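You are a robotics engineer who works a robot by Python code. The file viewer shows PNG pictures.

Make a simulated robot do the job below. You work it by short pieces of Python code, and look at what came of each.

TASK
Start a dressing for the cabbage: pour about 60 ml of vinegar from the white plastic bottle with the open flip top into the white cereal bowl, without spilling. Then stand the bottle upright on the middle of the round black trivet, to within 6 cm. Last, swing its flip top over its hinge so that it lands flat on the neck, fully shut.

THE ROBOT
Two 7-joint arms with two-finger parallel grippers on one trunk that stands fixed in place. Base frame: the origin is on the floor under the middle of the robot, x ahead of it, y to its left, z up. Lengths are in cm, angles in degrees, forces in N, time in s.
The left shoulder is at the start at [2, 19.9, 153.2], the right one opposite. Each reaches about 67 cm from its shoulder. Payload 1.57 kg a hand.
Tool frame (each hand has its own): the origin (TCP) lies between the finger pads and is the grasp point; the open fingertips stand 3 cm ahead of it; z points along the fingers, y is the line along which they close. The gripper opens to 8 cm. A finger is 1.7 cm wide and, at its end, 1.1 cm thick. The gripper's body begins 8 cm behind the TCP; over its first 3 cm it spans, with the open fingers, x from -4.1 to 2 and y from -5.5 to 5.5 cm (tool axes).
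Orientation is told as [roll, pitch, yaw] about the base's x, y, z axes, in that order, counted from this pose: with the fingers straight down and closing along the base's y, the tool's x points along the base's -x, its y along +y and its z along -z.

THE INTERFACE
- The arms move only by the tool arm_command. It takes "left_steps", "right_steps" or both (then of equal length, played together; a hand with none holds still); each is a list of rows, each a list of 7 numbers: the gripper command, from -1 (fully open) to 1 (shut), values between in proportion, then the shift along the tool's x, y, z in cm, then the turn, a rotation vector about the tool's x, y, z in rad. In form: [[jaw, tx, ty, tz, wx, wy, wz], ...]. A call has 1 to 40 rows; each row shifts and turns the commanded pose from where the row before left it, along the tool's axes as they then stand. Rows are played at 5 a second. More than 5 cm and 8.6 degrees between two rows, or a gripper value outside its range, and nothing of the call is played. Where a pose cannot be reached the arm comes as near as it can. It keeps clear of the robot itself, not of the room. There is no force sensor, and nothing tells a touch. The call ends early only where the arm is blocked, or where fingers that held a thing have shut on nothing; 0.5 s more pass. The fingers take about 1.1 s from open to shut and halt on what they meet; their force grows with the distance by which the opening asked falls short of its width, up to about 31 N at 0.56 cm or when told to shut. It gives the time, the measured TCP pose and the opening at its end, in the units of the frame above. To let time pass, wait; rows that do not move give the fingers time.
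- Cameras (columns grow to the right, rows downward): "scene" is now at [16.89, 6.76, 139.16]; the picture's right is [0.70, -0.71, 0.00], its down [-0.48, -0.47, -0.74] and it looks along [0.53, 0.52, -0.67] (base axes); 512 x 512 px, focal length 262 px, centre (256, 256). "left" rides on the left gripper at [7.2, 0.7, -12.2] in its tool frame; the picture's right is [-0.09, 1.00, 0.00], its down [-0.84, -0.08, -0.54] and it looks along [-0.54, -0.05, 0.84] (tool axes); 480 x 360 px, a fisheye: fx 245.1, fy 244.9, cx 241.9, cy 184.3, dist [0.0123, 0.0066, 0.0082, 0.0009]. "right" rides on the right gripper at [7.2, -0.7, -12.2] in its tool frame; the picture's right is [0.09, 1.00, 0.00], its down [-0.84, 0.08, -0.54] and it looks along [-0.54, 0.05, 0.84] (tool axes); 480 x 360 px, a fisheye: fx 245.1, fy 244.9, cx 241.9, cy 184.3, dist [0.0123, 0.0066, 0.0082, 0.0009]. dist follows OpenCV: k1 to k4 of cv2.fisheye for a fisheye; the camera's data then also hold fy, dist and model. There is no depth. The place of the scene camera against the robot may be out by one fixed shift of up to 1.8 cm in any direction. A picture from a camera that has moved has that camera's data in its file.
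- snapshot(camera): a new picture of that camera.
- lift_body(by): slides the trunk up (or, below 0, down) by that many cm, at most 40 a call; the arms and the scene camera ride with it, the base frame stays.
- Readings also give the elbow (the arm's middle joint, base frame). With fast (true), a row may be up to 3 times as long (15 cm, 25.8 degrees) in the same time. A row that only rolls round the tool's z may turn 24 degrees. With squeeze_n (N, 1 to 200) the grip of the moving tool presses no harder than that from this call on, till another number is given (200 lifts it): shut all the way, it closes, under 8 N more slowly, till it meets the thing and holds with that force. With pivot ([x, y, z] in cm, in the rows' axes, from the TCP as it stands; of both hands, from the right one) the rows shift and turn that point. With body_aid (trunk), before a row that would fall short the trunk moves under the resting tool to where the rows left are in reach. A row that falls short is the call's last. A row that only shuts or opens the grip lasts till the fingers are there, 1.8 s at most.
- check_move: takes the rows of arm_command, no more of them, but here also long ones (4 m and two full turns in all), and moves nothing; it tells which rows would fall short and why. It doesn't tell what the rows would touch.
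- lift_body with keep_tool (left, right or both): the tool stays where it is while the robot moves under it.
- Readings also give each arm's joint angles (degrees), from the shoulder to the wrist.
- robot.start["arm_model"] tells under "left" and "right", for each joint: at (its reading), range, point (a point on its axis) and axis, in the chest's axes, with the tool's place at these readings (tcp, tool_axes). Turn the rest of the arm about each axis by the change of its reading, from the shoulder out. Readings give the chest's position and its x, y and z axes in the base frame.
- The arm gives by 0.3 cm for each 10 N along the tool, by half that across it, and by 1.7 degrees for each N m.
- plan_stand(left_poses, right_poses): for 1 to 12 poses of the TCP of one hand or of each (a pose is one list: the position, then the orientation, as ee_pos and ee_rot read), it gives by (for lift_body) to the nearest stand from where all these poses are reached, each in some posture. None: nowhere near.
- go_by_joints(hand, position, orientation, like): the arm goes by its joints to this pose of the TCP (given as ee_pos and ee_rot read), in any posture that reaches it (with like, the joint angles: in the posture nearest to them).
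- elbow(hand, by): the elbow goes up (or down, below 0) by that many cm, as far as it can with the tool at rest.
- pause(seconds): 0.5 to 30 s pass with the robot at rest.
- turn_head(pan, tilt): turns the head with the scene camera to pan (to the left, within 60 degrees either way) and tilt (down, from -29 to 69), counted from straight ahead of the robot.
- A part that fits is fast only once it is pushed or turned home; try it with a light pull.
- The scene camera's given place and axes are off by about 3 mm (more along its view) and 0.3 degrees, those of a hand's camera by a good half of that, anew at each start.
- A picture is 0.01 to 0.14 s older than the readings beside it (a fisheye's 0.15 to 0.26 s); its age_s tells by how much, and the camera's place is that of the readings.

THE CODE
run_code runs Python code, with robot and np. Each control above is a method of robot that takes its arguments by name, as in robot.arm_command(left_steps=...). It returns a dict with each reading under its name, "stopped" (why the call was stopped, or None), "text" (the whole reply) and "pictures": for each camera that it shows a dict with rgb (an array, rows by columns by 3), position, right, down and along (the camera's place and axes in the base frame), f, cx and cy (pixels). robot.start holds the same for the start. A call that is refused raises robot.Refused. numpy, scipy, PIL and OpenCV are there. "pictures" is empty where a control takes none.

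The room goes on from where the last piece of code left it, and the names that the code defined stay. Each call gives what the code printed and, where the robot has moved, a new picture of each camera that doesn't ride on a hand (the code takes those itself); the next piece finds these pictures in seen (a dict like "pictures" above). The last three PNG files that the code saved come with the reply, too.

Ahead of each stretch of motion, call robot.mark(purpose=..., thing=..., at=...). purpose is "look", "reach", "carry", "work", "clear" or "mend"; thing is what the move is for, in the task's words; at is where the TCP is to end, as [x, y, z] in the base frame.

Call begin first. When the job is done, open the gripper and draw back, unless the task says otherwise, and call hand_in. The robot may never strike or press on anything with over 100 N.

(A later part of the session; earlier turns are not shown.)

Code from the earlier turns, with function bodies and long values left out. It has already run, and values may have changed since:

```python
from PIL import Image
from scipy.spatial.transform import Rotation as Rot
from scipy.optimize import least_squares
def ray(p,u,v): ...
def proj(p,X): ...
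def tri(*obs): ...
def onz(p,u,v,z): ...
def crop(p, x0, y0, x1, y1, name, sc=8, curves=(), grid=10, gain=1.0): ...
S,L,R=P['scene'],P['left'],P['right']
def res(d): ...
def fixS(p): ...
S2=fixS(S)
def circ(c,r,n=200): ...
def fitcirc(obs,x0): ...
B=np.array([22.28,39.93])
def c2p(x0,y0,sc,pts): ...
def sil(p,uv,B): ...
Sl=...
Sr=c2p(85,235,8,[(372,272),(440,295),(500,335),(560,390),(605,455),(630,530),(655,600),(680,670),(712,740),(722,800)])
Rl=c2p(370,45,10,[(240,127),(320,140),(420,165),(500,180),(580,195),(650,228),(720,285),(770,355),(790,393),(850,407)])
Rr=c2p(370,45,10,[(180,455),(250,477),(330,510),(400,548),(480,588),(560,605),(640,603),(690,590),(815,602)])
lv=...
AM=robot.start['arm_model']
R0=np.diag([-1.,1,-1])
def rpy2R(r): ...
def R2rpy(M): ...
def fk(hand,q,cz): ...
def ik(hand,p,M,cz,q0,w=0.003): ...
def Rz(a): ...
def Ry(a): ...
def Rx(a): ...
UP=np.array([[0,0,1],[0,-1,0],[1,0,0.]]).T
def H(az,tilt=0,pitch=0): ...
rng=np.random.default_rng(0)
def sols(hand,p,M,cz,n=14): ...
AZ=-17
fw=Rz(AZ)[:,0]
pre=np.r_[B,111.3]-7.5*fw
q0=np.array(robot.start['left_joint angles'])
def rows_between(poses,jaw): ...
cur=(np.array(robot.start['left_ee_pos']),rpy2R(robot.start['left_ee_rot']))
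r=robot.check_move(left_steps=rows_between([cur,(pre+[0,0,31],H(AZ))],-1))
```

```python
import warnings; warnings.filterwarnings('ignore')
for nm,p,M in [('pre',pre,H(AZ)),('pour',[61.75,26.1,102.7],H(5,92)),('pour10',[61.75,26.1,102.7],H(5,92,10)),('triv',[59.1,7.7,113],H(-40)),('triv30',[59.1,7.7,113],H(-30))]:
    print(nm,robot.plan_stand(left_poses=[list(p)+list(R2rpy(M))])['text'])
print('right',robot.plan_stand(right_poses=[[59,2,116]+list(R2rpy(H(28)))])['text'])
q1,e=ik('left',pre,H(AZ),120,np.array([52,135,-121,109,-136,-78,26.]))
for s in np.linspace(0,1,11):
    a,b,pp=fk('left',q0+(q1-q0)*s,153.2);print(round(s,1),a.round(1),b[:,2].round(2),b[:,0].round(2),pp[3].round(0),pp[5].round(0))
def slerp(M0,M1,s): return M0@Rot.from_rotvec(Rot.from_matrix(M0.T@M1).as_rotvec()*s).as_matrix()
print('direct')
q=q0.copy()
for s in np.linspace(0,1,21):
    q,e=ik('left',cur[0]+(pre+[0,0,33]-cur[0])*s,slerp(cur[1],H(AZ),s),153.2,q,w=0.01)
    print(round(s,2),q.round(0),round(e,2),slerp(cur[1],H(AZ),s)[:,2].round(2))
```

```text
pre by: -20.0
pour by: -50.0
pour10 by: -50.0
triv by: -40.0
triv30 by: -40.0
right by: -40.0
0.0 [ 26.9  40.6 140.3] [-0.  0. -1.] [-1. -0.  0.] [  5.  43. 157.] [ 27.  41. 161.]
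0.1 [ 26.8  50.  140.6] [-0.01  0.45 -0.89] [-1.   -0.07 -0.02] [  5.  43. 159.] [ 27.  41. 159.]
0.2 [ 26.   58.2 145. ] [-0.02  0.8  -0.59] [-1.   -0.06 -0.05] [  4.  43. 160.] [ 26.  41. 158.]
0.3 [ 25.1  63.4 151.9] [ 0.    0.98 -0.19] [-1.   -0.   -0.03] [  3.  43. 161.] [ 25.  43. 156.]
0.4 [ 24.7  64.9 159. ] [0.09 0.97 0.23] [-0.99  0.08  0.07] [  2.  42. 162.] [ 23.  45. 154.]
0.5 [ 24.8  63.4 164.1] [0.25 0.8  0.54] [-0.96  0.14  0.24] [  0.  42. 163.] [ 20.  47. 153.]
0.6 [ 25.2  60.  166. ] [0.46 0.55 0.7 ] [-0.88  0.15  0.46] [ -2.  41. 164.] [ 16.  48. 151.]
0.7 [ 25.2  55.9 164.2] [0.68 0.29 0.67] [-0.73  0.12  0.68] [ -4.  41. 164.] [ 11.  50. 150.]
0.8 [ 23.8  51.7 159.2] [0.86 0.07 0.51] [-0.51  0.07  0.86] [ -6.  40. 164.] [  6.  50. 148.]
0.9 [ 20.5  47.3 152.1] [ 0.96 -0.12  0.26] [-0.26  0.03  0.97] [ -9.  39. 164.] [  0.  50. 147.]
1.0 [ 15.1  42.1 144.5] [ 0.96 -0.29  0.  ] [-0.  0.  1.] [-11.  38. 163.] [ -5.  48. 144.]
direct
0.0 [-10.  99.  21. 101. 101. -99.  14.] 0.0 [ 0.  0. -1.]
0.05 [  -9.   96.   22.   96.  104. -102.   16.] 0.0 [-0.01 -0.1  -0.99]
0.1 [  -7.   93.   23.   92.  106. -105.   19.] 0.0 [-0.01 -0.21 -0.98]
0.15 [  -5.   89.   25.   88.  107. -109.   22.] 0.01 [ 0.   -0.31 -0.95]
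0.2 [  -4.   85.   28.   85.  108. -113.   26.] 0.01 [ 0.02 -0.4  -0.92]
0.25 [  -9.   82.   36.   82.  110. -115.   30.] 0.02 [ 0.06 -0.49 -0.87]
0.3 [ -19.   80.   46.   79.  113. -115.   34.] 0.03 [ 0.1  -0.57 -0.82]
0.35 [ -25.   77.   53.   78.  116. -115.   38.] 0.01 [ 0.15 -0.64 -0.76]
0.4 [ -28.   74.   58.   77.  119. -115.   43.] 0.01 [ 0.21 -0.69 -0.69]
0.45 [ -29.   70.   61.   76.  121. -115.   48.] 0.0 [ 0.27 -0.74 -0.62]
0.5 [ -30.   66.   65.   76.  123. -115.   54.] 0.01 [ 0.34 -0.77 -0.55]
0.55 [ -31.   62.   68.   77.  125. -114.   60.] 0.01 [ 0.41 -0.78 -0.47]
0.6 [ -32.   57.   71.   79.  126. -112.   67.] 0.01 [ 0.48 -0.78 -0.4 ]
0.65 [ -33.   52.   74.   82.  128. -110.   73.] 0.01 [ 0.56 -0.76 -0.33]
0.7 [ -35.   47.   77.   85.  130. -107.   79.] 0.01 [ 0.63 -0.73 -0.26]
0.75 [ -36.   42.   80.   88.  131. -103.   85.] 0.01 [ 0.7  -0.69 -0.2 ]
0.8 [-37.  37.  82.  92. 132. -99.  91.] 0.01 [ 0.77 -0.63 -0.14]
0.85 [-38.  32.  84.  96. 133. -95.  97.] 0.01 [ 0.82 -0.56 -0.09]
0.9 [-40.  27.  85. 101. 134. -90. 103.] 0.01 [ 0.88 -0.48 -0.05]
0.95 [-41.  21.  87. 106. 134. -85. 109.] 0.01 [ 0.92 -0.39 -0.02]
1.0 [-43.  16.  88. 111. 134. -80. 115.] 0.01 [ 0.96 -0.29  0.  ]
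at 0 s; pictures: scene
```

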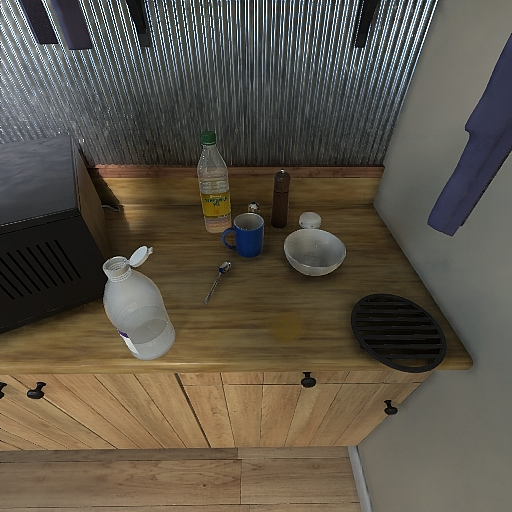

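```python
def longslerp(M0,M1,s):
    v=Rot.from_matrix(M0.T@M1).as_rotvec();a=np.linalg.norm(v);v=v/a*(a-2*np.pi)
    return M0@Rot.from_rotvec(v*s).as_matrix()
def lin(a,b,n): return [(np.array(a[0])+(np.array(b[0])-a[0])*s,slerp(a[1],b[1],s)) for s in np.linspace(0,1,n+1)[1:]]
for D in (30,33,36,40):
    dz=np.array([0,0,D])
    path=[cur]+[(cur[0]+(pre+dz-cur[0])*s,longslerp(cur[1],H(AZ),s)) for s in np.linspace(0,1,13)[1:]]
    for p,M,n in [(np.r_[B,111.3]-fw,H(AZ),2),(np.r_[B,116]-fw,H(AZ),1),([57,18,116],H(0),6),([61,22,110],H(5,55),3),([61.75,26.1,102.7],H(5,93),3),([61,22,110],H(5,55),2),([59.1,7.7,116],H(-40),4),([59.1,7.7,113],H(-40),1)]:
        path+=lin(path[-1],(np.array(p)+dz,M),n)
    r=robot.check_move(left_steps=rows_between(path,-1));print(D,len(path)-1,r['text'])
    if D==33:
        q=q0.copy()
        for i,(p,M) in enumerate(path):
            q,e=ik('left',p,M,153.2,q,w=0.01)
            print(i,p.round(0),q.round(0),round(e,2),fk('left',q,153.2)[2][3].round(0),fk('left',q,153.2)[2][5].round(0))
print(r.keys())
```

```text
30 34 left hand would fall short: row 1, 2, 3, 4, 5, 6, 7, 8, 9, 10, 11, 23, 24, 25, 26, 27, 28, 29, 30 (row 1: the arm would meet the robot's body; short by 1.0 cm and 16.0 degrees; another posture of the arm reaches the last pose; with body_aid the robot looks for a place from which the rows are in reach)
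33 34 left hand would fall short: row 1, 2, 3, 4, 5, 6, 7, 8, 9, 10, 11, 23, 24, 25, 26, 27, 28, 29, 30 (row 1: the arm would meet the robot's body; short by 1.1 cm and 16.0 degrees; another posture of the arm reaches the last pose; with body_aid the robot looks for a place from which the rows are in reach)
0 [ 27.  41. 140.] [-10.  99.  21. 101. 101. -99.  14.] 0.0 [  5.  43. 157.] [ 27.  41. 161.]
1 [ 26.  41. 141.] [  -6.   94.   22.  114.   89. -106.   12.] 0.02 [  5.  44. 156.] [ 25.  37. 161.]
2 [ 25.  41. 141.] [  -5.   87.   27.  127.   77. -115.    6.] 0.02 [  4.  44. 153.] [ 22.  33. 160.]
3 [ 24.  41. 141.] [ -40.   83.   60.  140.   67. -115.   -1.] 0.13 [  3.  44. 152.] [ 19.  31. 159.]
4 [ 23.  41. 142.] [ -43.   80.   62.  144.   59. -115.  -15.] 2.19 [  2.  44. 151.] [ 18.  30. 158.]
5 [ 22.  41. 142.] [ -43.   74.   65.  144.   53. -111.  -35.] 5.36 [ -0.  44. 149.] [ 17.  32. 158.]
6 [ 21.  41. 142.] [-44.  44.  79. 144.  56. -86. -82.] 7.63 [ -8.  38. 142.] [  9.  38. 156.]
7 [ 20.  41. 143.] [ -43.    7.   77.  144.   70.  -49. -137.] 6.3 [-14.  25. 136.] [  1.  38. 146.]
8 [ 19.  42. 143.] [ -42.   -2.   78.  144.   86.  -45. -167.] 3.6 [-14.  21. 135.] [ -1.  37. 145.]
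9 [ 18.  42. 143.] [ -34.    2.   88.  144.   90.  -60. -172.] 2.45 [-11.  23. 134.] [ -1.  38. 147.]
10 [ 17.  42. 144.] [   8.   17.  111.  144.   94. -115. -172.] 4.97 [  4.  29. 131.] [ -4.  38. 150.]
11 [ 16.  42. 144.] [   3.   24.  111.  139.  104. -115. -172.] 7.88 [  2.  32. 132.] [ -5.  40. 152.]
12 [ 15.  42. 144.] [   0.   30.  111.  137.  113. -115. -172.] 11.0 [  1.  34. 134.] [ -5.  40. 154.]
13 [ 18.  41. 144.] [   5.   30.  103.  140.  107. -115. -172.] 10.6 [  3.  34. 134.] [ -2.  40. 154.]
14 [ 21.  40. 144.] [   9.   29.   95.  143.  101. -115. -172.] 10.39 [  5.  34. 134.] [  0.  39. 155.]
15 [ 21.  40. 149.] [  13.   34.   94.  139.  102. -115. -172.] 7.83 [  6.  35. 135.] [ -0.  41. 156.]
16 [ 27.  37. 149.] [ -66.   40.   67.  144.   67.  -10. -172.] 4.37 [-13.  37. 145.] [  9.  37. 149.]
17 [ 33.  33. 149.] [ -59.   50.   61.  141.   64.  -12. -170.] 0.02 [ -9.  40. 145.] [ 13.  37. 149.]
18 [ 39.  29. 149.] [ -16.   48.   27.  139.   35.  -36. -155.] 0.07 [  0.  38. 138.] [ 18.  32. 149.]
19 [ 45.  25. 149.] [  11.   36.    3.  131.   19.  -49. -157.] 0.03 [  8.  34. 135.] [ 24.  28. 149.]
20 [ 51.  22. 149.] [  27.   23.   -9.  117.    6.  -50. -159.] 0.02 [ 14.  29. 135.] [ 30.  23. 149.]
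21 [ 57.  18. 149.] [  38.   11.  -15.   97.   -7.  -46. -158.] 0.02 [ 19.  24. 136.] [ 36.  18. 149.]
22 [ 58.  19. 147.] [  37.    4.   -7.   91.   -8.  -38. -148.] 0.01 [ 18.  21. 136.] [ 37.  19. 147.]
23 [ 60.  21. 145.] [  37.   -2.    1.   84.   -7.  -31. -140.] 0.01 [ 18.  19. 136.] [ 39.  19. 145.]
24 [ 61.  22. 143.] [  39.   -6.   10.   76.   -4.  -24. -133.] 0.01 [ 19.  18. 136.] [ 40.  20. 143.]
25 [ 61.  23. 141.] [  38.   -5.   12.   72.    4.  -19. -128.] 0.01 [ 19.  18. 136.] [ 40.  22. 141.]
26 [ 62.  25. 138.] [  38.   -3.   12.   66.   14.  -14. -123.] 0.01 [ 19.  19. 136.] [ 41.  23. 138.]
27 [ 62.  26. 136.] [  38.    2.    8.   58.   25.   -7. -116.] 0.03 [ 19.  21. 136.] [ 41.  24. 136.]
28 [ 61.  24. 139.] [  38.   -3.   12.   69.    7.  -16. -123.] 0.02 [ 19.  19. 136.] [ 40.  22. 139.]
29 [ 61.  22. 143.] [  39.   -5.    8.   76.   -5.  -24. -130.] 0.01 [ 19.  18. 136.] [ 40.  20. 143.]
30 [ 61.  18. 144.] [  38.    8.   -9.   78.    8.  -21. -134.] 0.02 [ 19.  23. 136.] [ 40.  21. 143.]
31 [ 60.  15. 146.] [  44.   21.  -28.   77.   21.  -15. -138.] 0.03 [ 20.  27. 139.] [ 40.  21. 144.]
32 [ 60.  11. 148.] [  60.   33.  -55.   74.   31.   -5. -137.] 0.06 [ 21.  31. 144.] [ 41.  21. 146.]
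33 [ 59.   8. 149.] [  83.   34.  -88.   67.   29.    8. -124.] 0.06 [ 23.  31. 151.] [ 43.  21. 149.]
34 [ 59.   8. 146.] [  77.   33.  -85.   65.   28.   10. -127.] 0.01 [ 23.  31. 149.] [ 43.  21. 146.]
36 34 left hand would fall short: row 1, 2, 3, 4, 5, 6, 7, 8, 9, 10, 11, 16, 17, 18, 19, 20, 21, 22, 23, 24, 25, 26, 27 (row 1: the arm would meet the robot's body; short by 1.2 cm and 16.0 degrees; another posture of the arm reaches the last pose; with body_aid the robot looks for a place from which the rows are in reach)
40 34 left hand would fall short: row 1, 2, 3, 4, 5, 6, 7, 8, 9, 10, 11, 16, 17, 18, 19, 20, 21, 22, 23, 24, 25, 26, 27, 28, 29, 30, 31, 32, 33, 34 (row 1: the arm would meet the robot's body; short by 1.4 cm and 16.0 degrees; another posture of the arm reaches the last pose; with body_aid the robot looks for a place from which the rows are in reach)
dict_keys(['stopped', 'text', 'left hand would fall short', 'pictures'])
at 0 s; pictures: scene
```

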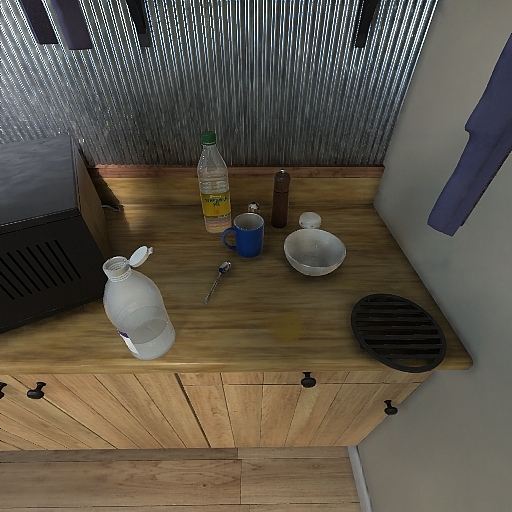

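```python
def ss(s): s=np.clip(s,0,1);return s*s*(3-2*s)
def turnpath(D,n):
    dz=np.array([0,0,D]); out=[]
    w0=cur[0]-21*cur[1][:,2]; w1=pre+dz-21*H(AZ)[:,2]
    for s in np.linspace(0,1,n+1)[1:]:
        M=H(180+(AZ-180)*s,0,90*(1-s**1.3))
        w=w0+(w1-w0)*s+np.array([1,4,3])*np.sin(np.pi*s)
        out.append((w+21*M[:,2],M))
    return out
for D in (30,33,36,40):
    dz=np.array([0,0,D])
    path=[cur]+turnpath(D,14)
    for p,M,n in [(np.r_[B,111.3]-fw,H(AZ),2),(np.r_[B,116]-fw,H(AZ),1),([57,18,116],H(0),6),([61,22,110],H(5,55),3),([61.75,26.1,102.7],H(5,93),3),([61,22,110],H(5,55),2),([59.1,7.7,116],H(-40),4),([59.1,7.7,113],H(-40),1)]:
        path+=lin(path[-1],(np.array(p)+dz,M),n)
    r=robot.check_move(left_steps=rows_between(path,-1));print(D,len(path)-1,r['text'])
    if D==33:
        q=q0.copy()
        for i,(p,M) in enumerate(path):
            q,e=ik('left',p,M,153.2,q,w=0.01)
            print(i,p.round(0),q.round(0),round(e,2),fk('left',q,153.2)[2][3].round(0),fk('left',q,153.2)[2][5].round(0))
```

```text
30 36 left hand would fall short: row 3, 4, 5, 11, 12, 13, 14, 15, 16, 17, 18, 19 (row 3: joint 1, 6 at its end (1 is at the shoulder); short by 3.4 cm and 11.0 degrees; another posture of the arm reaches the last pose; with body_aid the robot looks for a place from which the rows are in reach)
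33 36 left hand would fall short: row 3, 4, 5, 6, 7, 11, 12, 13, 14, 15, 16, 17, 18, 19 (row 3: joint 1, 6 at its end (1 is at the shoulder); short by 4.5 cm and 15.0 degrees; another posture of the arm reaches the last pose; with body_aid the robot looks for a place from which the rows are in reach)
0 [ 27.  41. 140.] [-10.  99.  21. 101. 101. -99.  14.] 0.0 [  5.  43. 157.] [ 27.  41. 161.]
1 [ 24.  42. 140.] [ 17. 105. -11. 103. 105. -95.  -5.] 0.08 [  3.  43. 159.] [ 25.  42. 161.]
2 [ 21.  45. 139.] [ 26. 112. -28. 105. 106. -92. -24.] 0.02 [  1.  43. 161.] [ 23.  43. 160.]
3 [ 17.  48. 139.] [ 31. 117. -38. 106. 103. -89. -42.] 0.01 [ -1.  42. 163.] [ 21.  45. 160.]
4 [ 15.  51. 139.] [ 34. 122. -46. 108.  98. -84. -60.] 0.01 [ -3.  41. 163.] [ 19.  46. 159.]
5 [ 14.  55. 139.] [ 36. 126. -53. 109.  90. -76. -75.] 0.01 [ -4.  41. 164.] [ 16.  47. 158.]
6 [ 13.  58. 139.] [ 38. 129. -60. 110.  82. -66. -87.] 0.01 [ -5.  40. 164.] [ 14.  48. 157.]
7 [ 14.  61. 139.] [ 41. 131. -67. 111.  73. -53. -96.] 0.01 [ -6.  39. 164.] [ 12.  48. 156.]
8 [ 15.  62. 139.] [  45.  133.  -75.  112.   63.  -40. -102.] 0.01 [ -8.  39. 164.] [ 10.  49. 155.]
9 [ 17.  62. 140.] [  53.  135.  -82.  113.   51.  -27. -107.] 0.01 [-10.  39. 163.] [  7.  49. 153.]
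10 [ 19.  60. 140.] [  61.  137.  -90.  114.   42.  -13. -114.] 0.01 [-12.  38. 161.] [  5.  49. 152.]
11 [ 20.  57. 141.] [  68.  141.  -97.  114.   36.    4. -120.] 0.01 [-14.  37. 159.] [  3.  49. 150.]
12 [ 20.  53. 142.] [  72.  144. -103.  114.   30.   23. -124.] 0.01 [-15.  36. 158.] [  0.  49. 148.]
13 [ 18.  48. 143.] [  74.  147. -109.  113.   25.   43. -127.] 0.01 [-16.  35. 157.] [ -2.  49. 146.]
14 [ 15.  42. 144.] [  71.  147. -116.  111.   25.   66. -134.] 0.01 [-16.  35. 158.] [ -5.  48. 144.]
15 [ 18.  41. 144.] [  73.  144. -114.  115.   27.   58. -135.] 0.01 [-15.  36. 158.] [ -2.  47. 144.]
16 [ 21.  40. 144.] [  74.  141. -112.  119.   29.   50. -136.] 0.01 [-15.  37. 157.] [  1.  46. 144.]
17 [ 21.  40. 149.] [  68.  145. -101.  122.   31.   50. -129.] 0.01 [-15.  36. 159.] [  1.  46. 149.]
18 [ 27.  37. 149.] [  79.  138.  -99.  134.   38.   25. -136.] 0.03 [-14.  38. 156.] [  7.  42. 149.]
19 [ 33.  33. 149.] [ 109.  127. -114.  140.   31.   -6. -134.] 0.06 [ -9.  41. 148.] [ 13.  37. 149.]
20 [ 39.  29. 149.] [ 146.  115. -147.  139.   11.  -28. -120.] 0.08 [ -1.  42. 145.] [ 18.  32. 149.]
21 [ 45.  25. 149.] [ 121.   77. -135.  131.  -19.  -49.  -69.] 0.08 [  9.  43. 155.] [ 24.  28. 149.]
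22 [ 51.  22. 149.] [ 113.   55. -129.  117.  -13.  -57.  -62.] 0.02 [ 17.  38. 158.] [ 30.  23. 149.]
23 [ 57.  18. 149.] [ 107.   38. -124.   97.   -6.  -57.  -60.] 0.01 [ 22.  33. 158.] [ 36.  18. 149.]
24 [ 58.  19. 147.] [  99.   38. -118.   91.  -11.  -55.  -43.] 0.01 [ 22.  33. 155.] [ 37.  19. 147.]
25 [ 60.  21. 145.] [  91.   37. -112.   84.  -15.  -53.  -26.] 0.01 [ 22.  33. 153.] [ 39.  19. 145.]
26 [ 61.  22. 143.] [  84.   36. -105.   76.  -18.  -49.   -9.] 0.01 [ 23.  32. 150.] [ 40.  20. 143.]
27 [ 61.  23. 141.] [  78.   36. -101.   72.  -25.  -46.    7.] 0.02 [ 22.  32. 148.] [ 40.  22. 141.]
28 [ 62.  25. 138.] [ 72.  35. -97.  66. -32. -42.  23.] 0.02 [ 22.  32. 147.] [ 41.  23. 138.]
29 [ 62.  26. 136.] [ 67.  34. -94.  58. -41. -39.  43.] 0.03 [ 22.  31. 145.] [ 41.  24. 136.]
30 [ 61.  24. 139.] [  76.   36. -101.   69.  -28.  -44.   16.] 0.03 [ 22.  32. 148.] [ 40.  22. 139.]
31 [ 61.  22. 143.] [  85.   36. -108.   76.  -18.  -50.   -7.] 0.02 [ 23.  32. 151.] [ 40.  20. 143.]
32 [ 61.  18. 144.] [  88.   36. -111.   78.  -30.  -44.   -9.] 0.01 [ 23.  32. 151.] [ 40.  21. 143.]
33 [ 60.  15. 146.] [  91.   36. -114.   77.  -44.  -36.   -9.] 0.01 [ 23.  32. 152.] [ 40.  21. 144.]
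34 [ 60.  11. 148.] [  94.   35. -116.   74.  -63.  -26.   -2.] 0.04 [ 23.  32. 154.] [ 41.  21. 146.]
35 [ 59.   8. 149.] [ 103.   28. -128.   68.  -89.  -25.   22.] 0.08 [ 24.  29. 157.] [ 43.  21. 149.]
36 [ 59.   8. 146.] [  99.   27. -129.   65.  -89.  -29.   20.] 0.0 [ 24.  29. 155.] [ 43.  21. 146.]
36 36 left hand would fall short: row 2, 3, 4, 5, 6, 7, 8, 9, 11, 12, 13, 14, 15, 16, 17, 18, 19, 20, 21, 22, 23, 24, 25 (row 2: joint 1, 6 at its end (1 is at the shoulder); short by 1.0 cm and 3.0 degrees; another posture of the arm reaches the last pose; with body_aid the robot looks for a place from which the rows are in reach)
40 36 left hand would fall short: row 2, 3, 4, 5, 6, 7, 8, 9, 10, 11, 12, 13, 14, 15, 16, 17, 18, 19, 20, 21, 22, 23, 24, 25, 26, 27, 28, 29, 30, 31, 32, 33, 34, 35, 36 (row 2: joint 1, 6 at its end (1 is at the shoulder); short by 1.8 cm and 6.0 degrees; another posture of the arm reaches the last pose; with body_aid the robot looks for a place from which the rows are in reach)
at 0 s; pictures: scene
```

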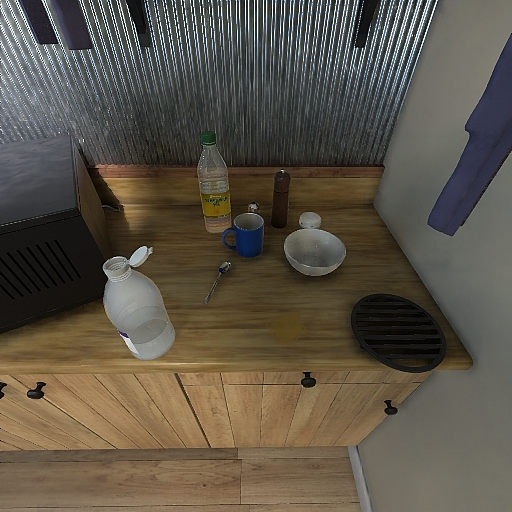

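```python
import time
def tail(path,D,AZ,D2=None):
    dz=np.array([0,0,D]); fw=Rz(AZ)[:,0]; dz2=np.array([0,0,D2 or D])
    for p,M,n in [(np.r_[B,111.3]-fw+dz,H(AZ),2),(np.r_[B,116]-fw+dz,H(AZ),1),([57,18,116]+dz2,H(0),6),([61,22,110]+dz2,H(5,55),3),([61.75,26.1,102.7]+dz2,H(5,96),3),([61,22,110]+dz2,H(5,55),2),([59.1,7.7,116]+dz2,H(-40),4),([59.1,7.7,113]+dz2,H(-40),1)]:
        path=path+lin(path[-1],(np.array(p),M),n)
    return path
t=time.time()
for D in (20,30,35):
  for az in (-25,-17,0):
    pr=np.r_[B,111.3+D]-7.5*Rz(az)[:,0]
    path=tail([cur]+lin(cur,(pr,H(az)),10),D,az,max(D,30))
    print('direct',D,az,robot.check_move(left_steps=rows_between(path,-1))['text'][:170])
for D in (20,30):
  for seed in ([52,135,-121,109,-136,-78,26.],[28,125,-110,109,-122,-90,14]):
    qq,e=ik('left',pre,H(AZ),153.2-D,np.array(seed,float))
    path=[cur]+[fk('left',q0+(qq-q0)*s,153.2)[:2] for s in np.linspace(0,1,15)[1:]]
    print('joint',D,qq.round(),robot.check_move(left_steps=rows_between(tail(path,D,AZ,30),-1))['text'][:170])
print(time.time()-t)
```

```text
direct 20 -25 every row is in reach
direct 20 -17 left hand would fall short: row 21, 22, 23, 24, 25, 26, 27, 28 (row 21: the arm would meet the robot's body; short by 1.3 cm and 8.0 degrees; another posture of the arm r
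direct 20 0 left hand would fall short: row 21, 22, 23, 24, 25, 26, 27, 28 (row 21: the arm would meet the robot's body; short by 1.1 cm and 7.0 degrees; another posture of the arm r
direct 30 -25 left hand would fall short: row 21, 22, 23, 24, 25, 26, 27, 28 (row 21: the arm would meet the robot's body; short by 1.2 cm and 8.0 degrees; another posture of the arm r
direct 30 -17 left hand would fall short: row 21, 22, 23, 24, 25, 26, 27, 28 (row 21: the arm would meet the robot's body; short by 1.2 cm and 8.0 degrees; another posture of the arm r
direct 30 0 left hand would fall short: row 14, 15, 16, 17, 18, 21, 22, 23, 24, 25, 26, 27, 28 (row 14: joint 4 at its end (1 is at the shoulder); short by 2.3 cm and 0.0 degrees; an
direct 35 -25 left hand would fall short: row 14, 15, 16, 17, 18, 19, 20, 21, 22, 23, 24, 25, 26, 27, 28 (row 14: the arm would meet the robot's body; short by 1.5 cm and 1.0 degrees; 
direct 35 -17 left hand would fall short: row 14, 15, 16, 17, 18, 19, 20, 21, 22, 23, 24, 25 (row 14: the arm would meet the robot's body; short by 3.8 cm and 2.0 degrees; another post
direct 35 0 left hand would fall short: row 14, 15, 16, 17, 18, 19, 20, 21, 22, 23, 24, 25, 26, 27, 28, 29 (row 14: the arm would meet the robot's body; short by 6.4 cm and 0.0 degre
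joint 20 [  47.   97. -147.   89. -112. -102.    2.] left hand would fall short: row 14, 15, 16, 17, 18, 19, 23, 24, 25, 26 (row 14: joint 1, 5 at its end (1 is at the shoulder); short by 7.2 cm and 17.0 degrees; another po
joint 20 [  20.   94. -124.   89. -109. -106.    0.] left hand would fall short: row 14, 15, 16, 17, 18, 19, 23, 24, 25, 26 (row 14: joint 1, 5 at its end (1 is at the shoulder); short by 6.8 cm and 16.0 degrees; another po
joint 30 [  54.  133. -124.  107. -136.  -78.   24.] left hand would fall short: row 12, 13, 14, 15, 16, 17, 18, 19, 23, 24, 25, 26 (row 12: joint 1, 5 at its end (1 is at the shoulder); short by 0.4 cm and 1.0 degrees; ano
joint 30 [  28.  123. -119.  107. -122.  -93.   12.] left hand would fall short: row 13, 14, 15, 16, 17, 18, 19, 23, 24, 25, 26 (row 13: joint 1, 5 at its end (1 is at the shoulder); short by 5.3 cm and 12.0 degrees; anothe
25.331084966659546
at 0 s; pictures: scene
```

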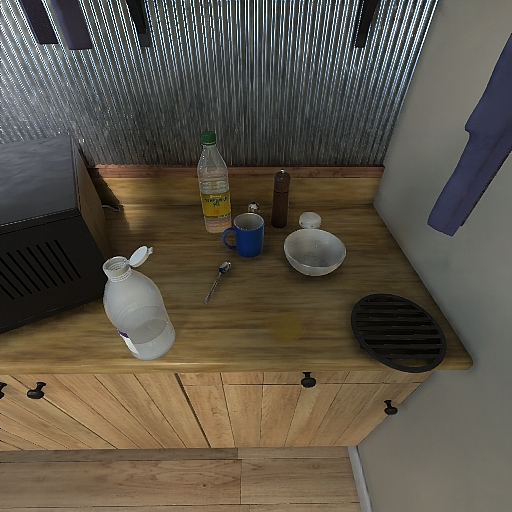

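```python
from scipy.interpolate import PchipInterpolator, CubicSpline
def tail2(path,D,AZ,D2=None):
    D2=D2 or D; fw=Rz(AZ)[:,0]
    for p,M,n,d in [(np.r_[B,111.3]-fw,H(AZ),1,D),(np.r_[B,115]-fw,H(AZ),1,D),([35,37,115],H(-5),2,D),([46,29,115],H(0),2,(D+D2)/2),([55,18,115],H(0,10),2,D2),([60.5,21,110],H(5,55),3,D2),([61.75,26.1,102.7],H(5,97),3,D2),([60.5,21,110],H(5,55),2,D2),([58,16,115],H(-15,15),2,D2),([59.1,7.7,116],H(-35),2,D2),([59.1,7.7,113],H(-35),1,D2)]:
        path=path+lin(path[-1],(np.array(p)+[0,0,d],M),n)
    return path
for D in (22,30):
  for seed in ([-28,18,79,114,-60,79,-60],[-50,25,65,110,-40,70,-75],[-10,20,85,110,-70,95,-55]):
    qq,e=ik('left',pre,H(AZ),153.2-D,np.array(seed,float))
    path=[cur]+[fk('left',q0+(qq-q0)*s,153.2)[:2] for s in np.linspace(0,1,13)[1:]]
    print('joint',D,qq.round(),robot.check_move(left_steps=rows_between(tail2(path,D,AZ,30),-1))['text'][:170])
    print([tuple(p.round().astype(int).tolist()) for p,M in path])
```

```text
joint 22 [-30.  10.  81.  94. -59.  93. -83.] every row is in reach
[(27, 41, 140), (34, 43, 141), (39, 47, 143), (42, 51, 147), (41, 55, 152), (39, 57, 156), (35, 59, 158), (30, 58, 159), (27, 56, 157), (24, 53, 154), (22, 50, 148), (19, 46, 141), (15, 42, 133)]
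joint 22 [-47.  14.  67.  94. -41.  78. -95.] every row is in reach
[(27, 41, 140), (33, 43, 139), (38, 46, 139), (41, 49, 141), (41, 53, 143), (40, 55, 146), (38, 57, 148), (34, 57, 149), (31, 56, 148), (27, 53, 147), (24, 50, 143), (20, 46, 139), (15, 42, 133)]
joint 22 [-17.   9.  92.  94. -70. 105. -77.] every row is in reach
[(27, 41, 140), (35, 43, 142), (40, 47, 146), (42, 52, 153), (40, 56, 159), (36, 58, 163), (31, 59, 166), (26, 57, 166), (23, 55, 163), (21, 52, 158), (20, 49, 151), (18, 46, 142), (15, 42, 133)]
joint 30 [-33.  13.  88. 107. -54.  88. -66.] left hand would fall short: row 20, 21, 22, 23 (row 20: the arm would meet the robot's body; short by 6.2 cm and 4.0 degrees; another posture of the arm reaches the last 
[(27, 41, 140), (34, 42, 141), (39, 45, 144), (42, 48, 149), (42, 52, 154), (39, 54, 159), (34, 55, 162), (30, 54, 164), (25, 52, 164), (23, 49, 161), (21, 46, 156), (18, 44, 149), (15, 42, 141)]
joint 30 [-53.  16.  77. 107. -37.  73. -81.] left hand would fall short: row 20, 21, 22, 23 (row 20: the arm would meet the robot's body; short by 6.2 cm and 4.0 degrees; another posture of the arm reaches the last 
[(27, 41, 140), (33, 42, 139), (37, 44, 140), (41, 47, 142), (41, 50, 145), (40, 53, 148), (38, 55, 151), (34, 55, 153), (30, 54, 154), (26, 51, 153), (23, 48, 151), (19, 45, 147), (15, 42, 141)]
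joint 30 [-18.  14.  97. 107. -64. 102. -57.] left hand would fall short: row 10, 11, 12, 13, 14, 15, 16, 17, 18, 19, 20, 21, 22, 23, 24, 25, 26 (row 10: the arm would meet the robot's body; short by 1.4 cm and 4.0 d
[(27, 41, 140), (35, 43, 142), (40, 46, 147), (42, 49, 154), (41, 52, 161), (36, 54, 167), (30, 54, 171), (24, 52, 171), (21, 49, 169), (19, 47, 165), (18, 45, 159), (18, 43, 150), (15, 42, 141)]
at 0 s; pictures: scene
```

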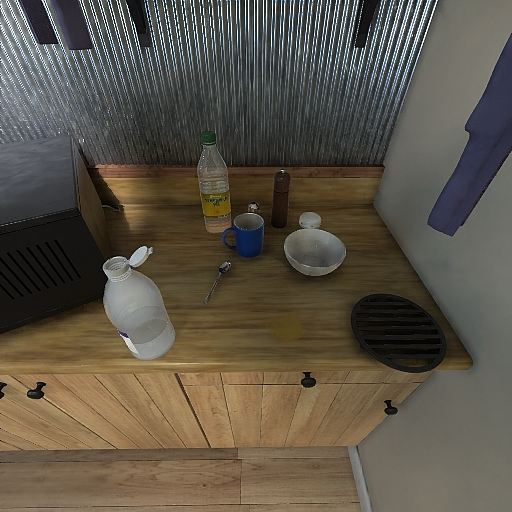

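```python
D=22
qq,e=ik('left',pre,H(AZ),153.2-D,np.array([-47,14,67,94,-41,78,-95.]))
def jpath(k,n,qq=qq):
    out=[]
    for s in np.linspace(0,1,n+1)[1:]:
        w=np.r_[np.full(4,1-(1-s)**k),s,s,s]
        out.append(fk('left',q0+(qq-q0)*w,153.2)[:2])
    return out
def turnpath2(n,bul,e=1.0,ea=1.0):
    dz=np.array([0,0,D]); out=[]
    w0=cur[0]-21*cur[1][:,2]; w1=pre+dz-21*H(AZ)[:,2]
    for s in np.linspace(0,1,n+1)[1:]:
        M=H(180+(AZ-180)*s**ea,0,90*(1-s)**e)
        w=w0+(w1-w0)*s+np.array(bul)*np.sin(np.pi*s)
        out.append((w+21*M[:,2],M))
    return out
for nm,pp in [('k2',jpath(2,12)),('k3',jpath(3,12)),('t1',turnpath2(12,[1,3,-3],1.5)),('t2',turnpath2(12,[1,3,-6],2)),('t3',turnpath2(12,[1,3,-8],3)),('t4',turnpath2(12,[1,3,-4],1.5,0.8)),('t5',turnpath2(12,[1,3,0],1))]:
    path=[cur]+pp
    print(nm,robot.check_move(left_steps=rows_between(tail2(path,D,AZ,30),-1))['text'][:170])
    print(round(sum(np.linalg.norm(a[0]-b[0]) for a,b in zip(path,path[1:]))),[tuple(p.round().astype(int).tolist()) for p,M in path])
```

```text
k2 every row is in reach
67 [(27, 41, 140), (32, 42, 137), (36, 46, 135), (36, 52, 134), (33, 58, 134), (29, 62, 135), (24, 65, 137), (20, 65, 139), (17, 62, 140), (16, 59, 140), (16, 53, 139), (16, 48, 137), (15, 42, 133)]
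k3 every row is in reach
74 [(27, 41, 140), (32, 42, 135), (33, 47, 132), (31, 54, 129), (25, 60, 128), (19, 65, 129), (14, 67, 132), (12, 66, 135), (12, 63, 138), (13, 59, 139), (15, 54, 139), (16, 48, 137), (15, 42, 133)]
t1 left hand would fall short: row 2, 3, 4, 5 (row 2: joint 1, 6 at its end (1 is at the shoulder); short by 5.6 cm and 15.0 degrees; another posture of the arm reaches the 
63 [(27, 41, 140), (21, 43, 138), (16, 48, 136), (13, 53, 134), (12, 58, 134), (12, 63, 133), (15, 65, 133), (17, 65, 133), (20, 63, 134), (21, 59, 134), (21, 54, 134), (19, 48, 134), (15, 42, 133)]
t2 left hand would fall short: row 2, 3, 4, 5, 6, 7 (row 2: joint 1, 6 at its end (1 is at the shoulder); short by 8.0 cm and 21.0 degrees; another posture of the arm reache
67 [(27, 41, 140), (20, 43, 137), (14, 49, 135), (11, 55, 134), (11, 60, 133), (12, 65, 133), (15, 67, 133), (18, 66, 134), (20, 64, 134), (21, 60, 134), (21, 54, 134), (19, 48, 134), (15, 42, 133)]
t3 left hand would fall short: row 14 (row 14: the arm would meet the robot's body; short by 1.3 cm and 0.0 degrees; another posture of the arm reaches the last pose; with b
71 [(27, 41, 140), (17, 44, 137), (11, 50, 136), (9, 57, 136), (9, 63, 136), (12, 66, 136), (15, 68, 135), (18, 67, 135), (20, 64, 135), (21, 60, 134), (21, 54, 134), (19, 48, 134), (15, 42, 133)]
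t4 every row is in reach
57 [(27, 41, 140), (21, 44, 137), (17, 49, 135), (15, 55, 134), (15, 59, 133), (17, 63, 132), (19, 64, 132), (21, 63, 133), (22, 61, 133), (23, 57, 133), (21, 52, 134), (19, 47, 134), (15, 42, 133)]
t5 left hand would fall short: row 2, 3, 10, 11, 12, 13, 14, 15, 16 (row 2: joint 1, 6 at its end (1 is at the shoulder); short by 0.9 cm and 3.0 degrees; another posture of
56 [(27, 41, 140), (22, 43, 138), (18, 46, 136), (14, 51, 135), (13, 55, 134), (13, 59, 133), (14, 62, 132), (16, 63, 132), (19, 62, 132), (20, 59, 132), (20, 54, 133), (19, 48, 133), (15, 42, 133)]
at 0 s; pictures: scene
```

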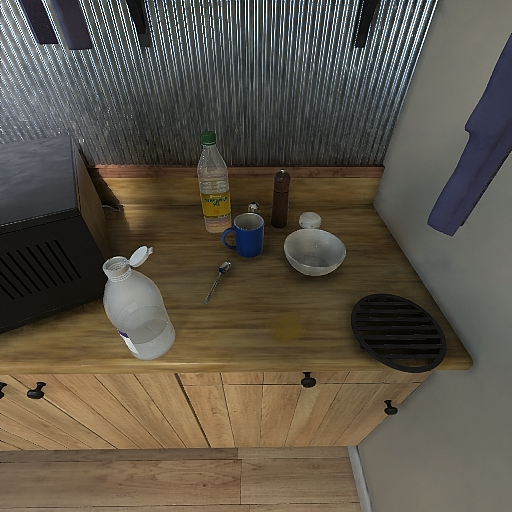

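```python
def resample(dense,dp=2.5,da=8.0,ease=0.0,n=None):
    c=[0]
    for a,b in zip(dense,dense[1:]):
        c.append(c[-1]+max(np.linalg.norm(a[0]-b[0])/dp,np.degrees(Rot.from_matrix(a[1].T@b[1]).magnitude())/da,1e-9))
    c=np.array(c)
    if n is None: n=max(1,int(np.ceil(c[-1]*(1+0.5*ease))))
    out=[dense[0]]
    for s in np.linspace(0,1,n+1)[1:]:
        x=c[-1]*((1-ease)*s+ease*ss(s)); i=min(np.searchsorted(c,x,'right')-1,len(c)-2); f=(x-c[i])/(c[i+1]-c[i])
        out.append((dense[i][0]+(dense[i+1][0]-dense[i][0])*f,slerp(dense[i][1],dense[i+1][1],f)))
    return out
path=resample([cur]+turnpath2(300,[1,3,-4],1.5,0.8),4,8.3,0.3)
rows=rows_between(path,-1);print(len(rows))
c=robot.check_move(left_steps=rows)['text'];print(c)
if c.startswith('every'):
    robot.mark(purpose='reach',thing='white plastic bottle',at=(np.r_[B,111.3]-fw).tolist())
    r=robot.arm_command(left_steps=rows);print(r['text'])
    def pose(r,h='left'): return np.array(r[h+'_ee_pos'],float),rpy2R(r[h+'_ee_rot'])
    print(robot.check_move(left_steps=rows_between(tail2([pose(r)],D,AZ,30),-1))['text'])
```

```text
31
every row is in reach
time_s: 7.0
left_ee_pos: [15.17, 42.02, 133.18]
left_ee_rot: [-148.3, 89.7, 15.0]
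left_grip_width: 7.99
left_joint angles: [-60.7, 21.8, 54.8, 93.4, -22.3, 69.3, -110.7]
left_elbow: [-16.17, 30.9, 141.49]
right_ee_pos: [29.4, 2.13, 135.92]
right_ee_rot: [0.1, 0.0, 0.1]
right_grip_width: 8.01
right_joint angles: [86.8, 4.7, -78.1, 93.3, 87.4, -101.8, 87.9]
right_elbow: [25.9, -19.38, 152.39]
left joints allow a turn about the tool's z of: [90.0, -290.0]
trunk travel left (down, up): [-90.7, 33.3]
chest position: [-0.02, 0.02, 153.28]
chest axes: [[1.0, 0.0, 0.0], [0.0, 1.0, 0.0], [0.0, 0.0, 1.0]]
head pan, tilt: [44.4, 42.4]
every row is in reach
at 7 s; pictures: scene
```

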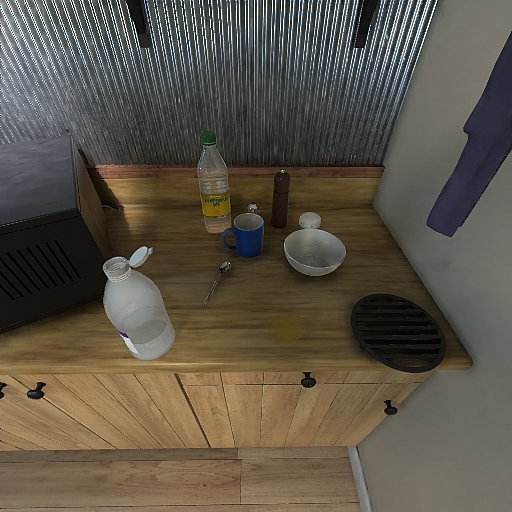

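```python
def snap(c):
    p=robot.snapshot(camera=c)['pictures'][c]
    return fixS(p) if c=='scene' else p
def snaps(): return {c:snap(c) for c in ('scene','left','right')}
def save(p,name,sc=2,gain=1.0):
    im=Image.fromarray(np.clip(p['rgb']*float(gain),0,255).astype(np.uint8)); im.resize((im.width*sc,im.height*sc),Image.LANCZOS).save(name)
P1=snaps()
r=robot.lift_body(by=-21.9);print(r['text'])
P2=snaps()
save(P1['left'],'a.png');save(P2['left'],'b.png');save(P2['right'],'c.png')
```

```text
time_s: 10.3
left_ee_pos: [15.34, 42.09, 111.3]
left_ee_rot: [-148.6, 89.6, 14.5]
left_grip_width: 7.99
left_joint angles: [-60.9, 21.8, 55.0, 93.6, -22.2, 69.2, -110.6]
left_elbow: [-16.0, 30.81, 119.61]
right_ee_pos: [29.37, 2.26, 113.94]
right_ee_rot: [0.1, 0.0, 0.1]
right_grip_width: 8.01
right_joint angles: [86.8, 4.8, -77.9, 93.3, 87.5, -101.9, 87.8]
right_elbow: [25.79, -19.23, 130.43]
trunk travel left (down, up): [-68.8, 55.2]
chest position: [0.05, 0.1, 131.32]
chest axes: [[1.0, 0.0, 0.0], [0.0, 1.0, 0.0], [0.0, 0.0, 1.0]]
head pan, tilt: [44.4, 42.4]
at 10 s; pictures: scene, a.png, b.png, c.png
```

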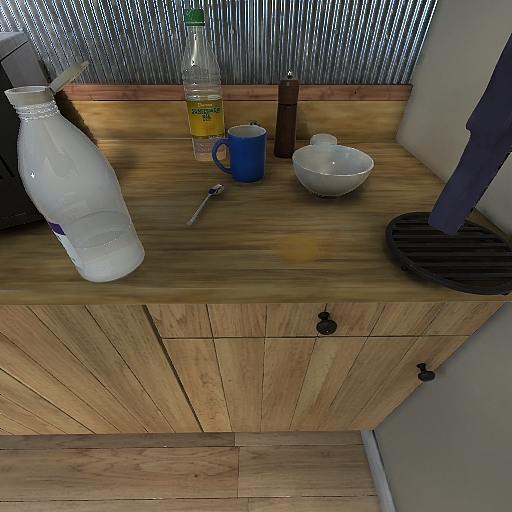

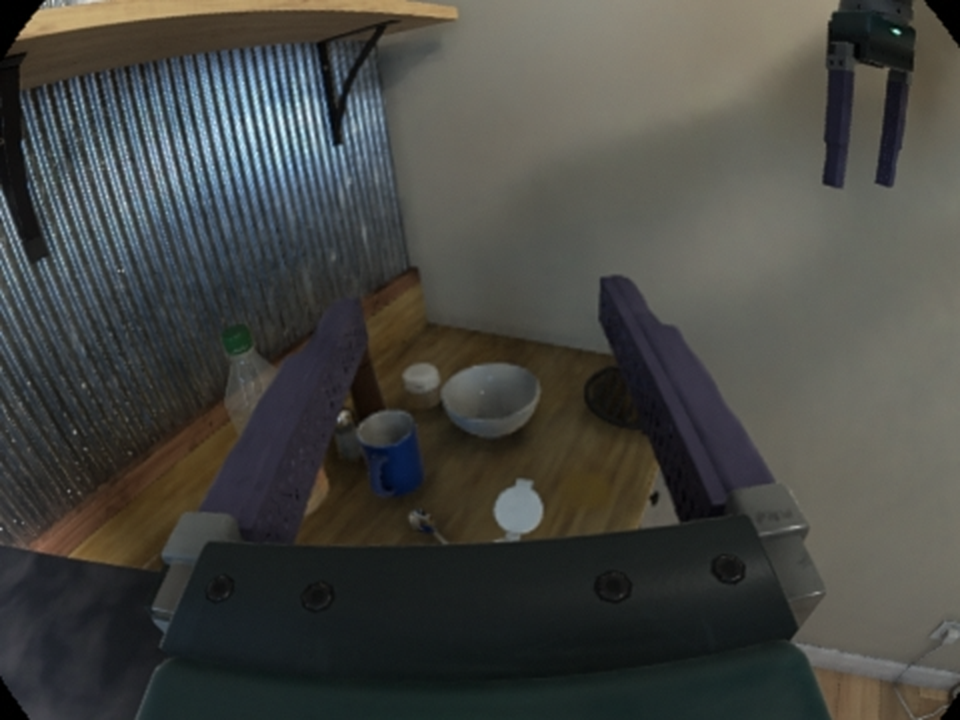

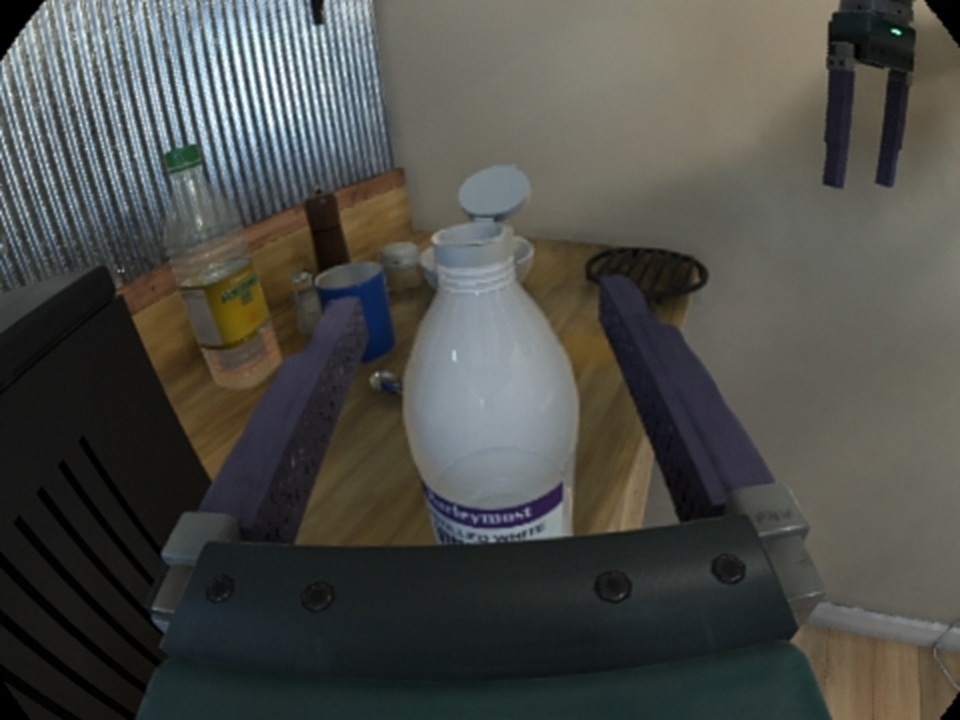

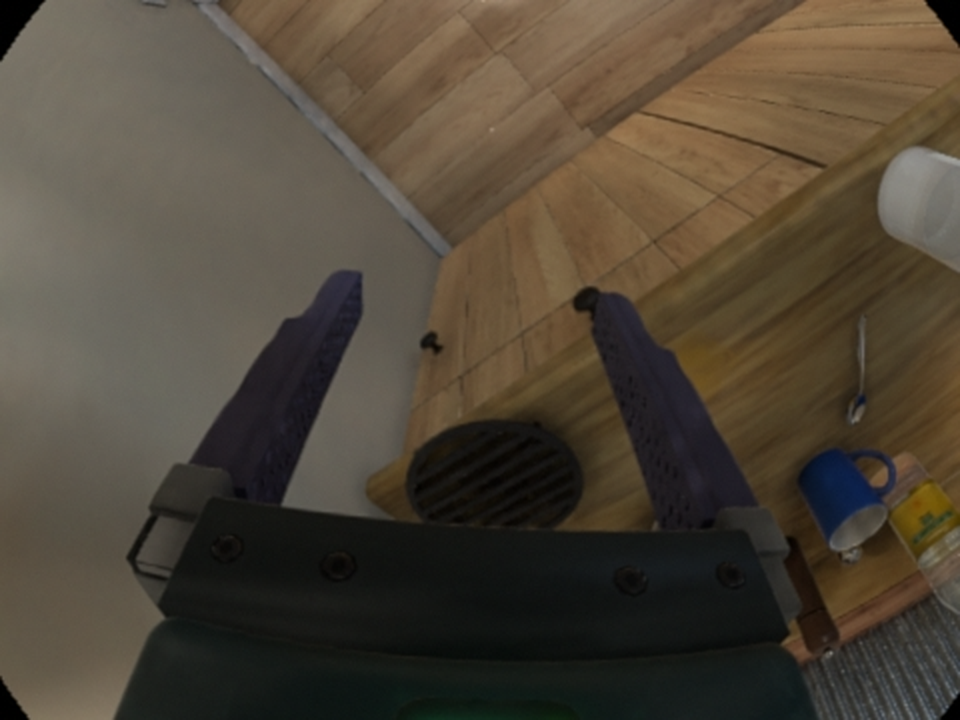

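```python
cs=[circ(np.r_[B,112.35],1.75,60),circ(np.r_[B,110.35],1.7,60),circ(np.r_[B,96.89],4.17,90),circ(np.r_[B,90.7],4.2,90)]
crop(P2['left'],200,70,285,160,'a.png',11,curves=cs,gain=1.5)
crop(P2['scene'],0,50,100,135,'b.png',11,curves=cs,gain=1.4)
crop(P2['scene'],0,110,160,290,'c.png',6,curves=cs,gain=1.5)
print(P2['left']['position'],P2['scene']['position'])
```

```text
[  3.29  44.78 118.54] [ 17.05955338   5.34605603 117.43516629]
at 10 s; pictures: a.png, b.png, c.png
```

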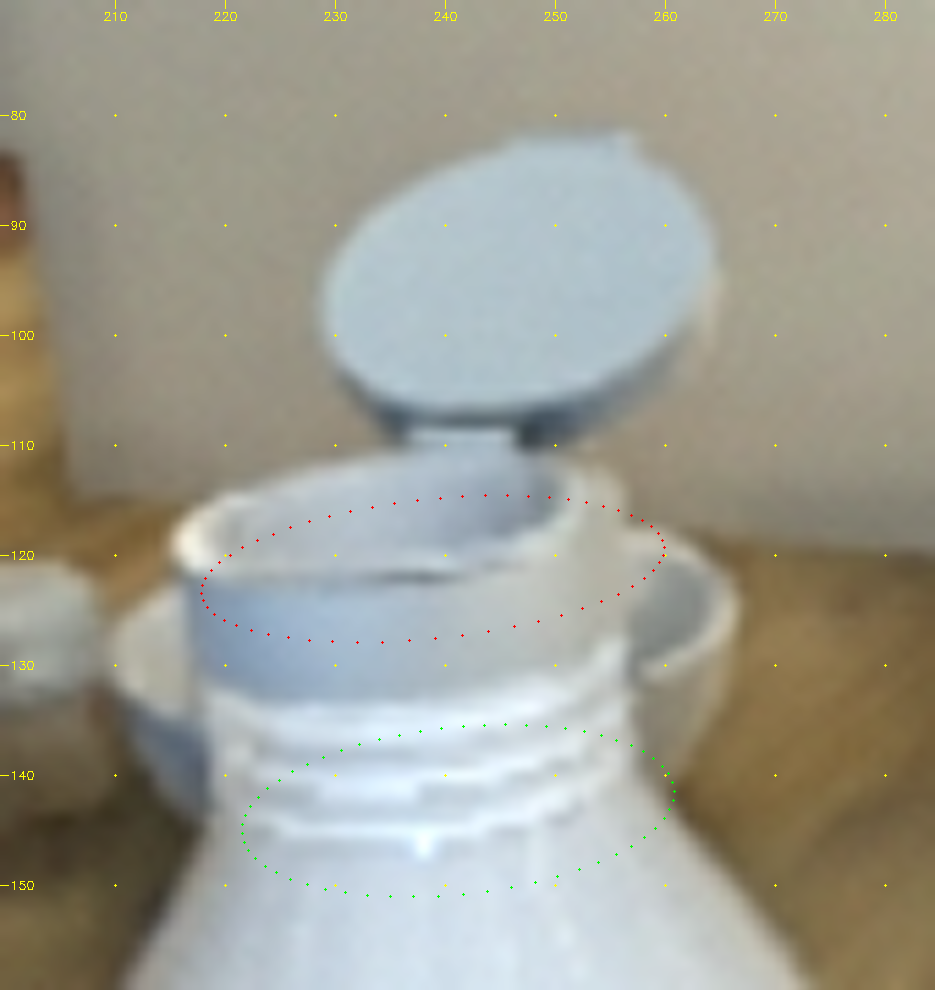

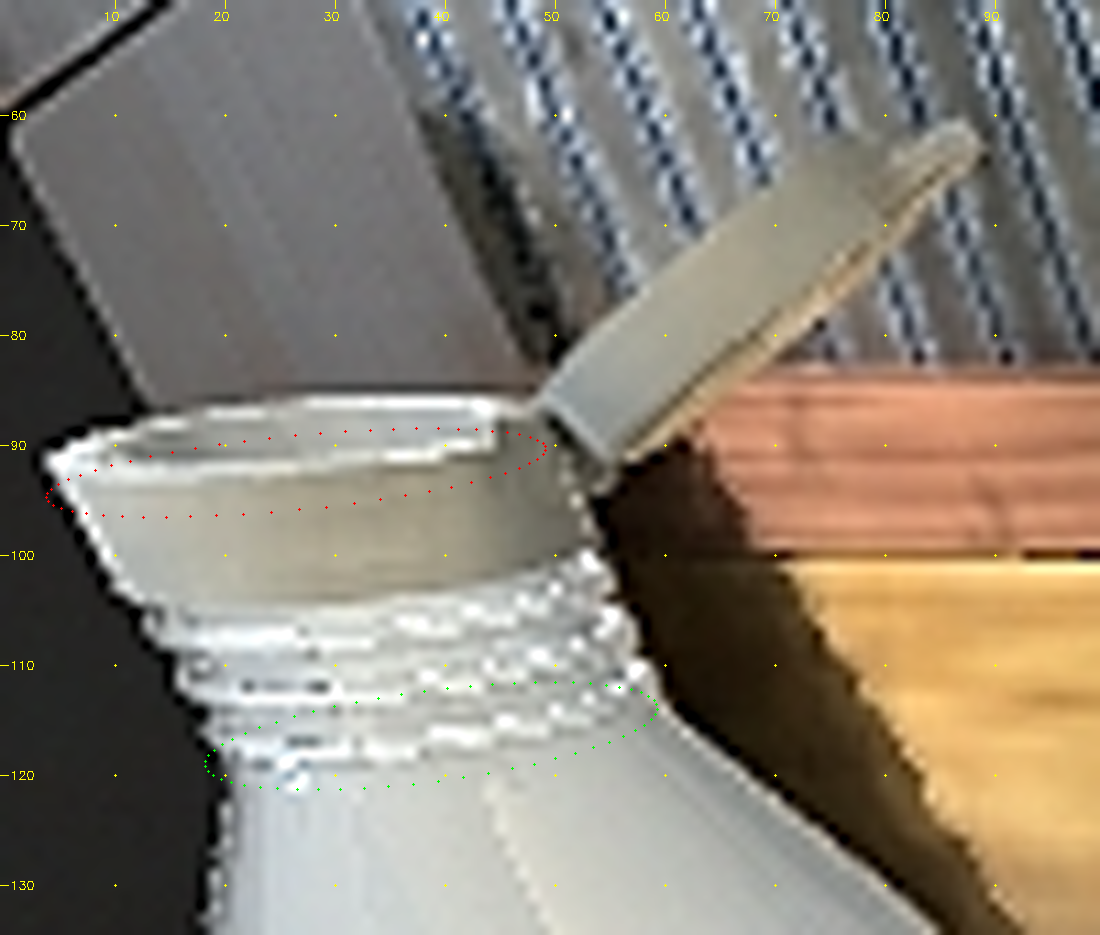

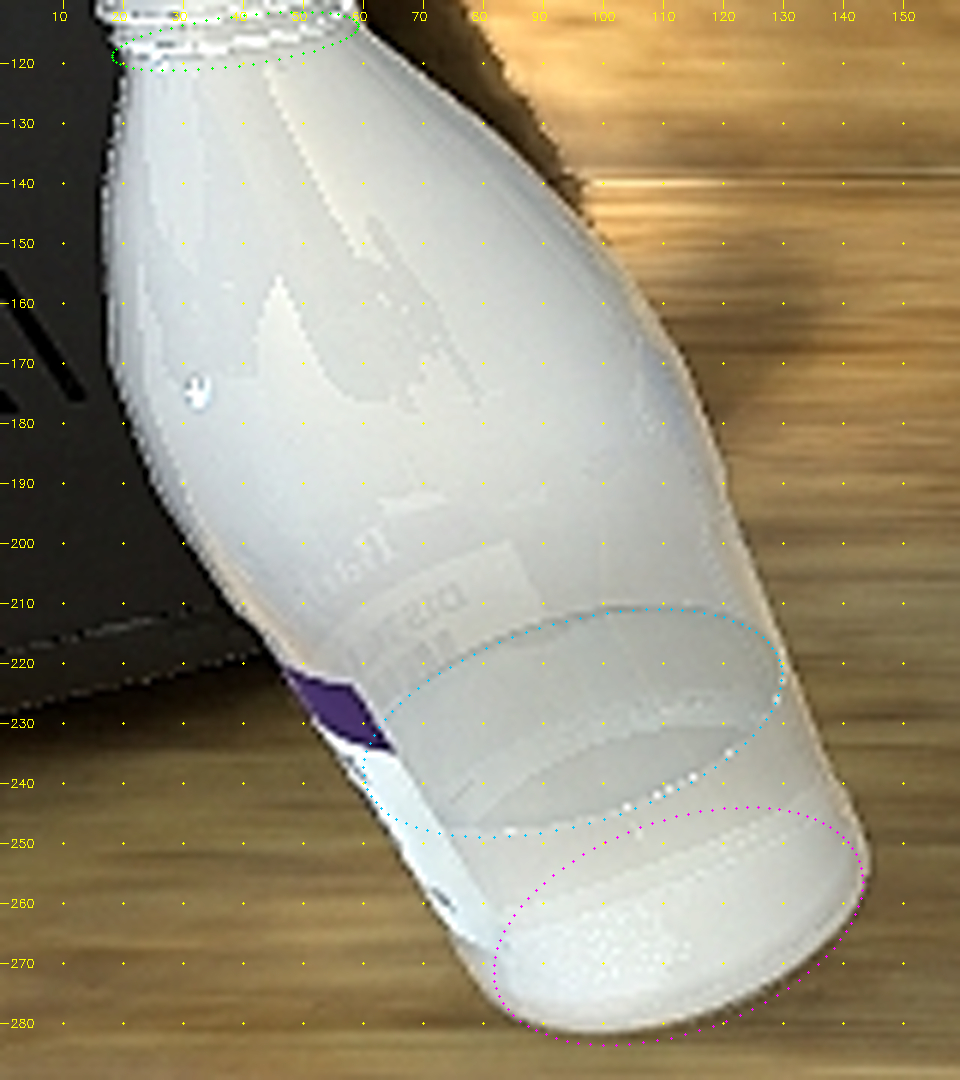

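```python
def line(a,b,n=20): return np.linspace(np.array(a,float),np.array(b,float),n)
def fingers(ps,w):
    p,M=ps; out=[]
    for s in (-1,1):
        y=s*w/2
        out+= [line([.85,y,-3],[.85,y,3]),line([-.85,y,-3],[-.85,y,3]),line([.85,y,3],[-.85,y,3],8),line([.85,y,3],[.85,y+s*1.1,3],6)]
    return np.vstack(out)@M.T+p
r2=r
crop(P2['left'],130,60,370,220,'a.png',5,curves=[fingers(pose(r),8)],gain=1.8)
crop(P2['scene'],175,0,400,235,'b.png',5,gain=1.4)
crop(P1['left'],100,150,330,280,'c.png',5,gain=1.8)
```

```text
at 10 s; pictures: a.png, b.png, c.png
```

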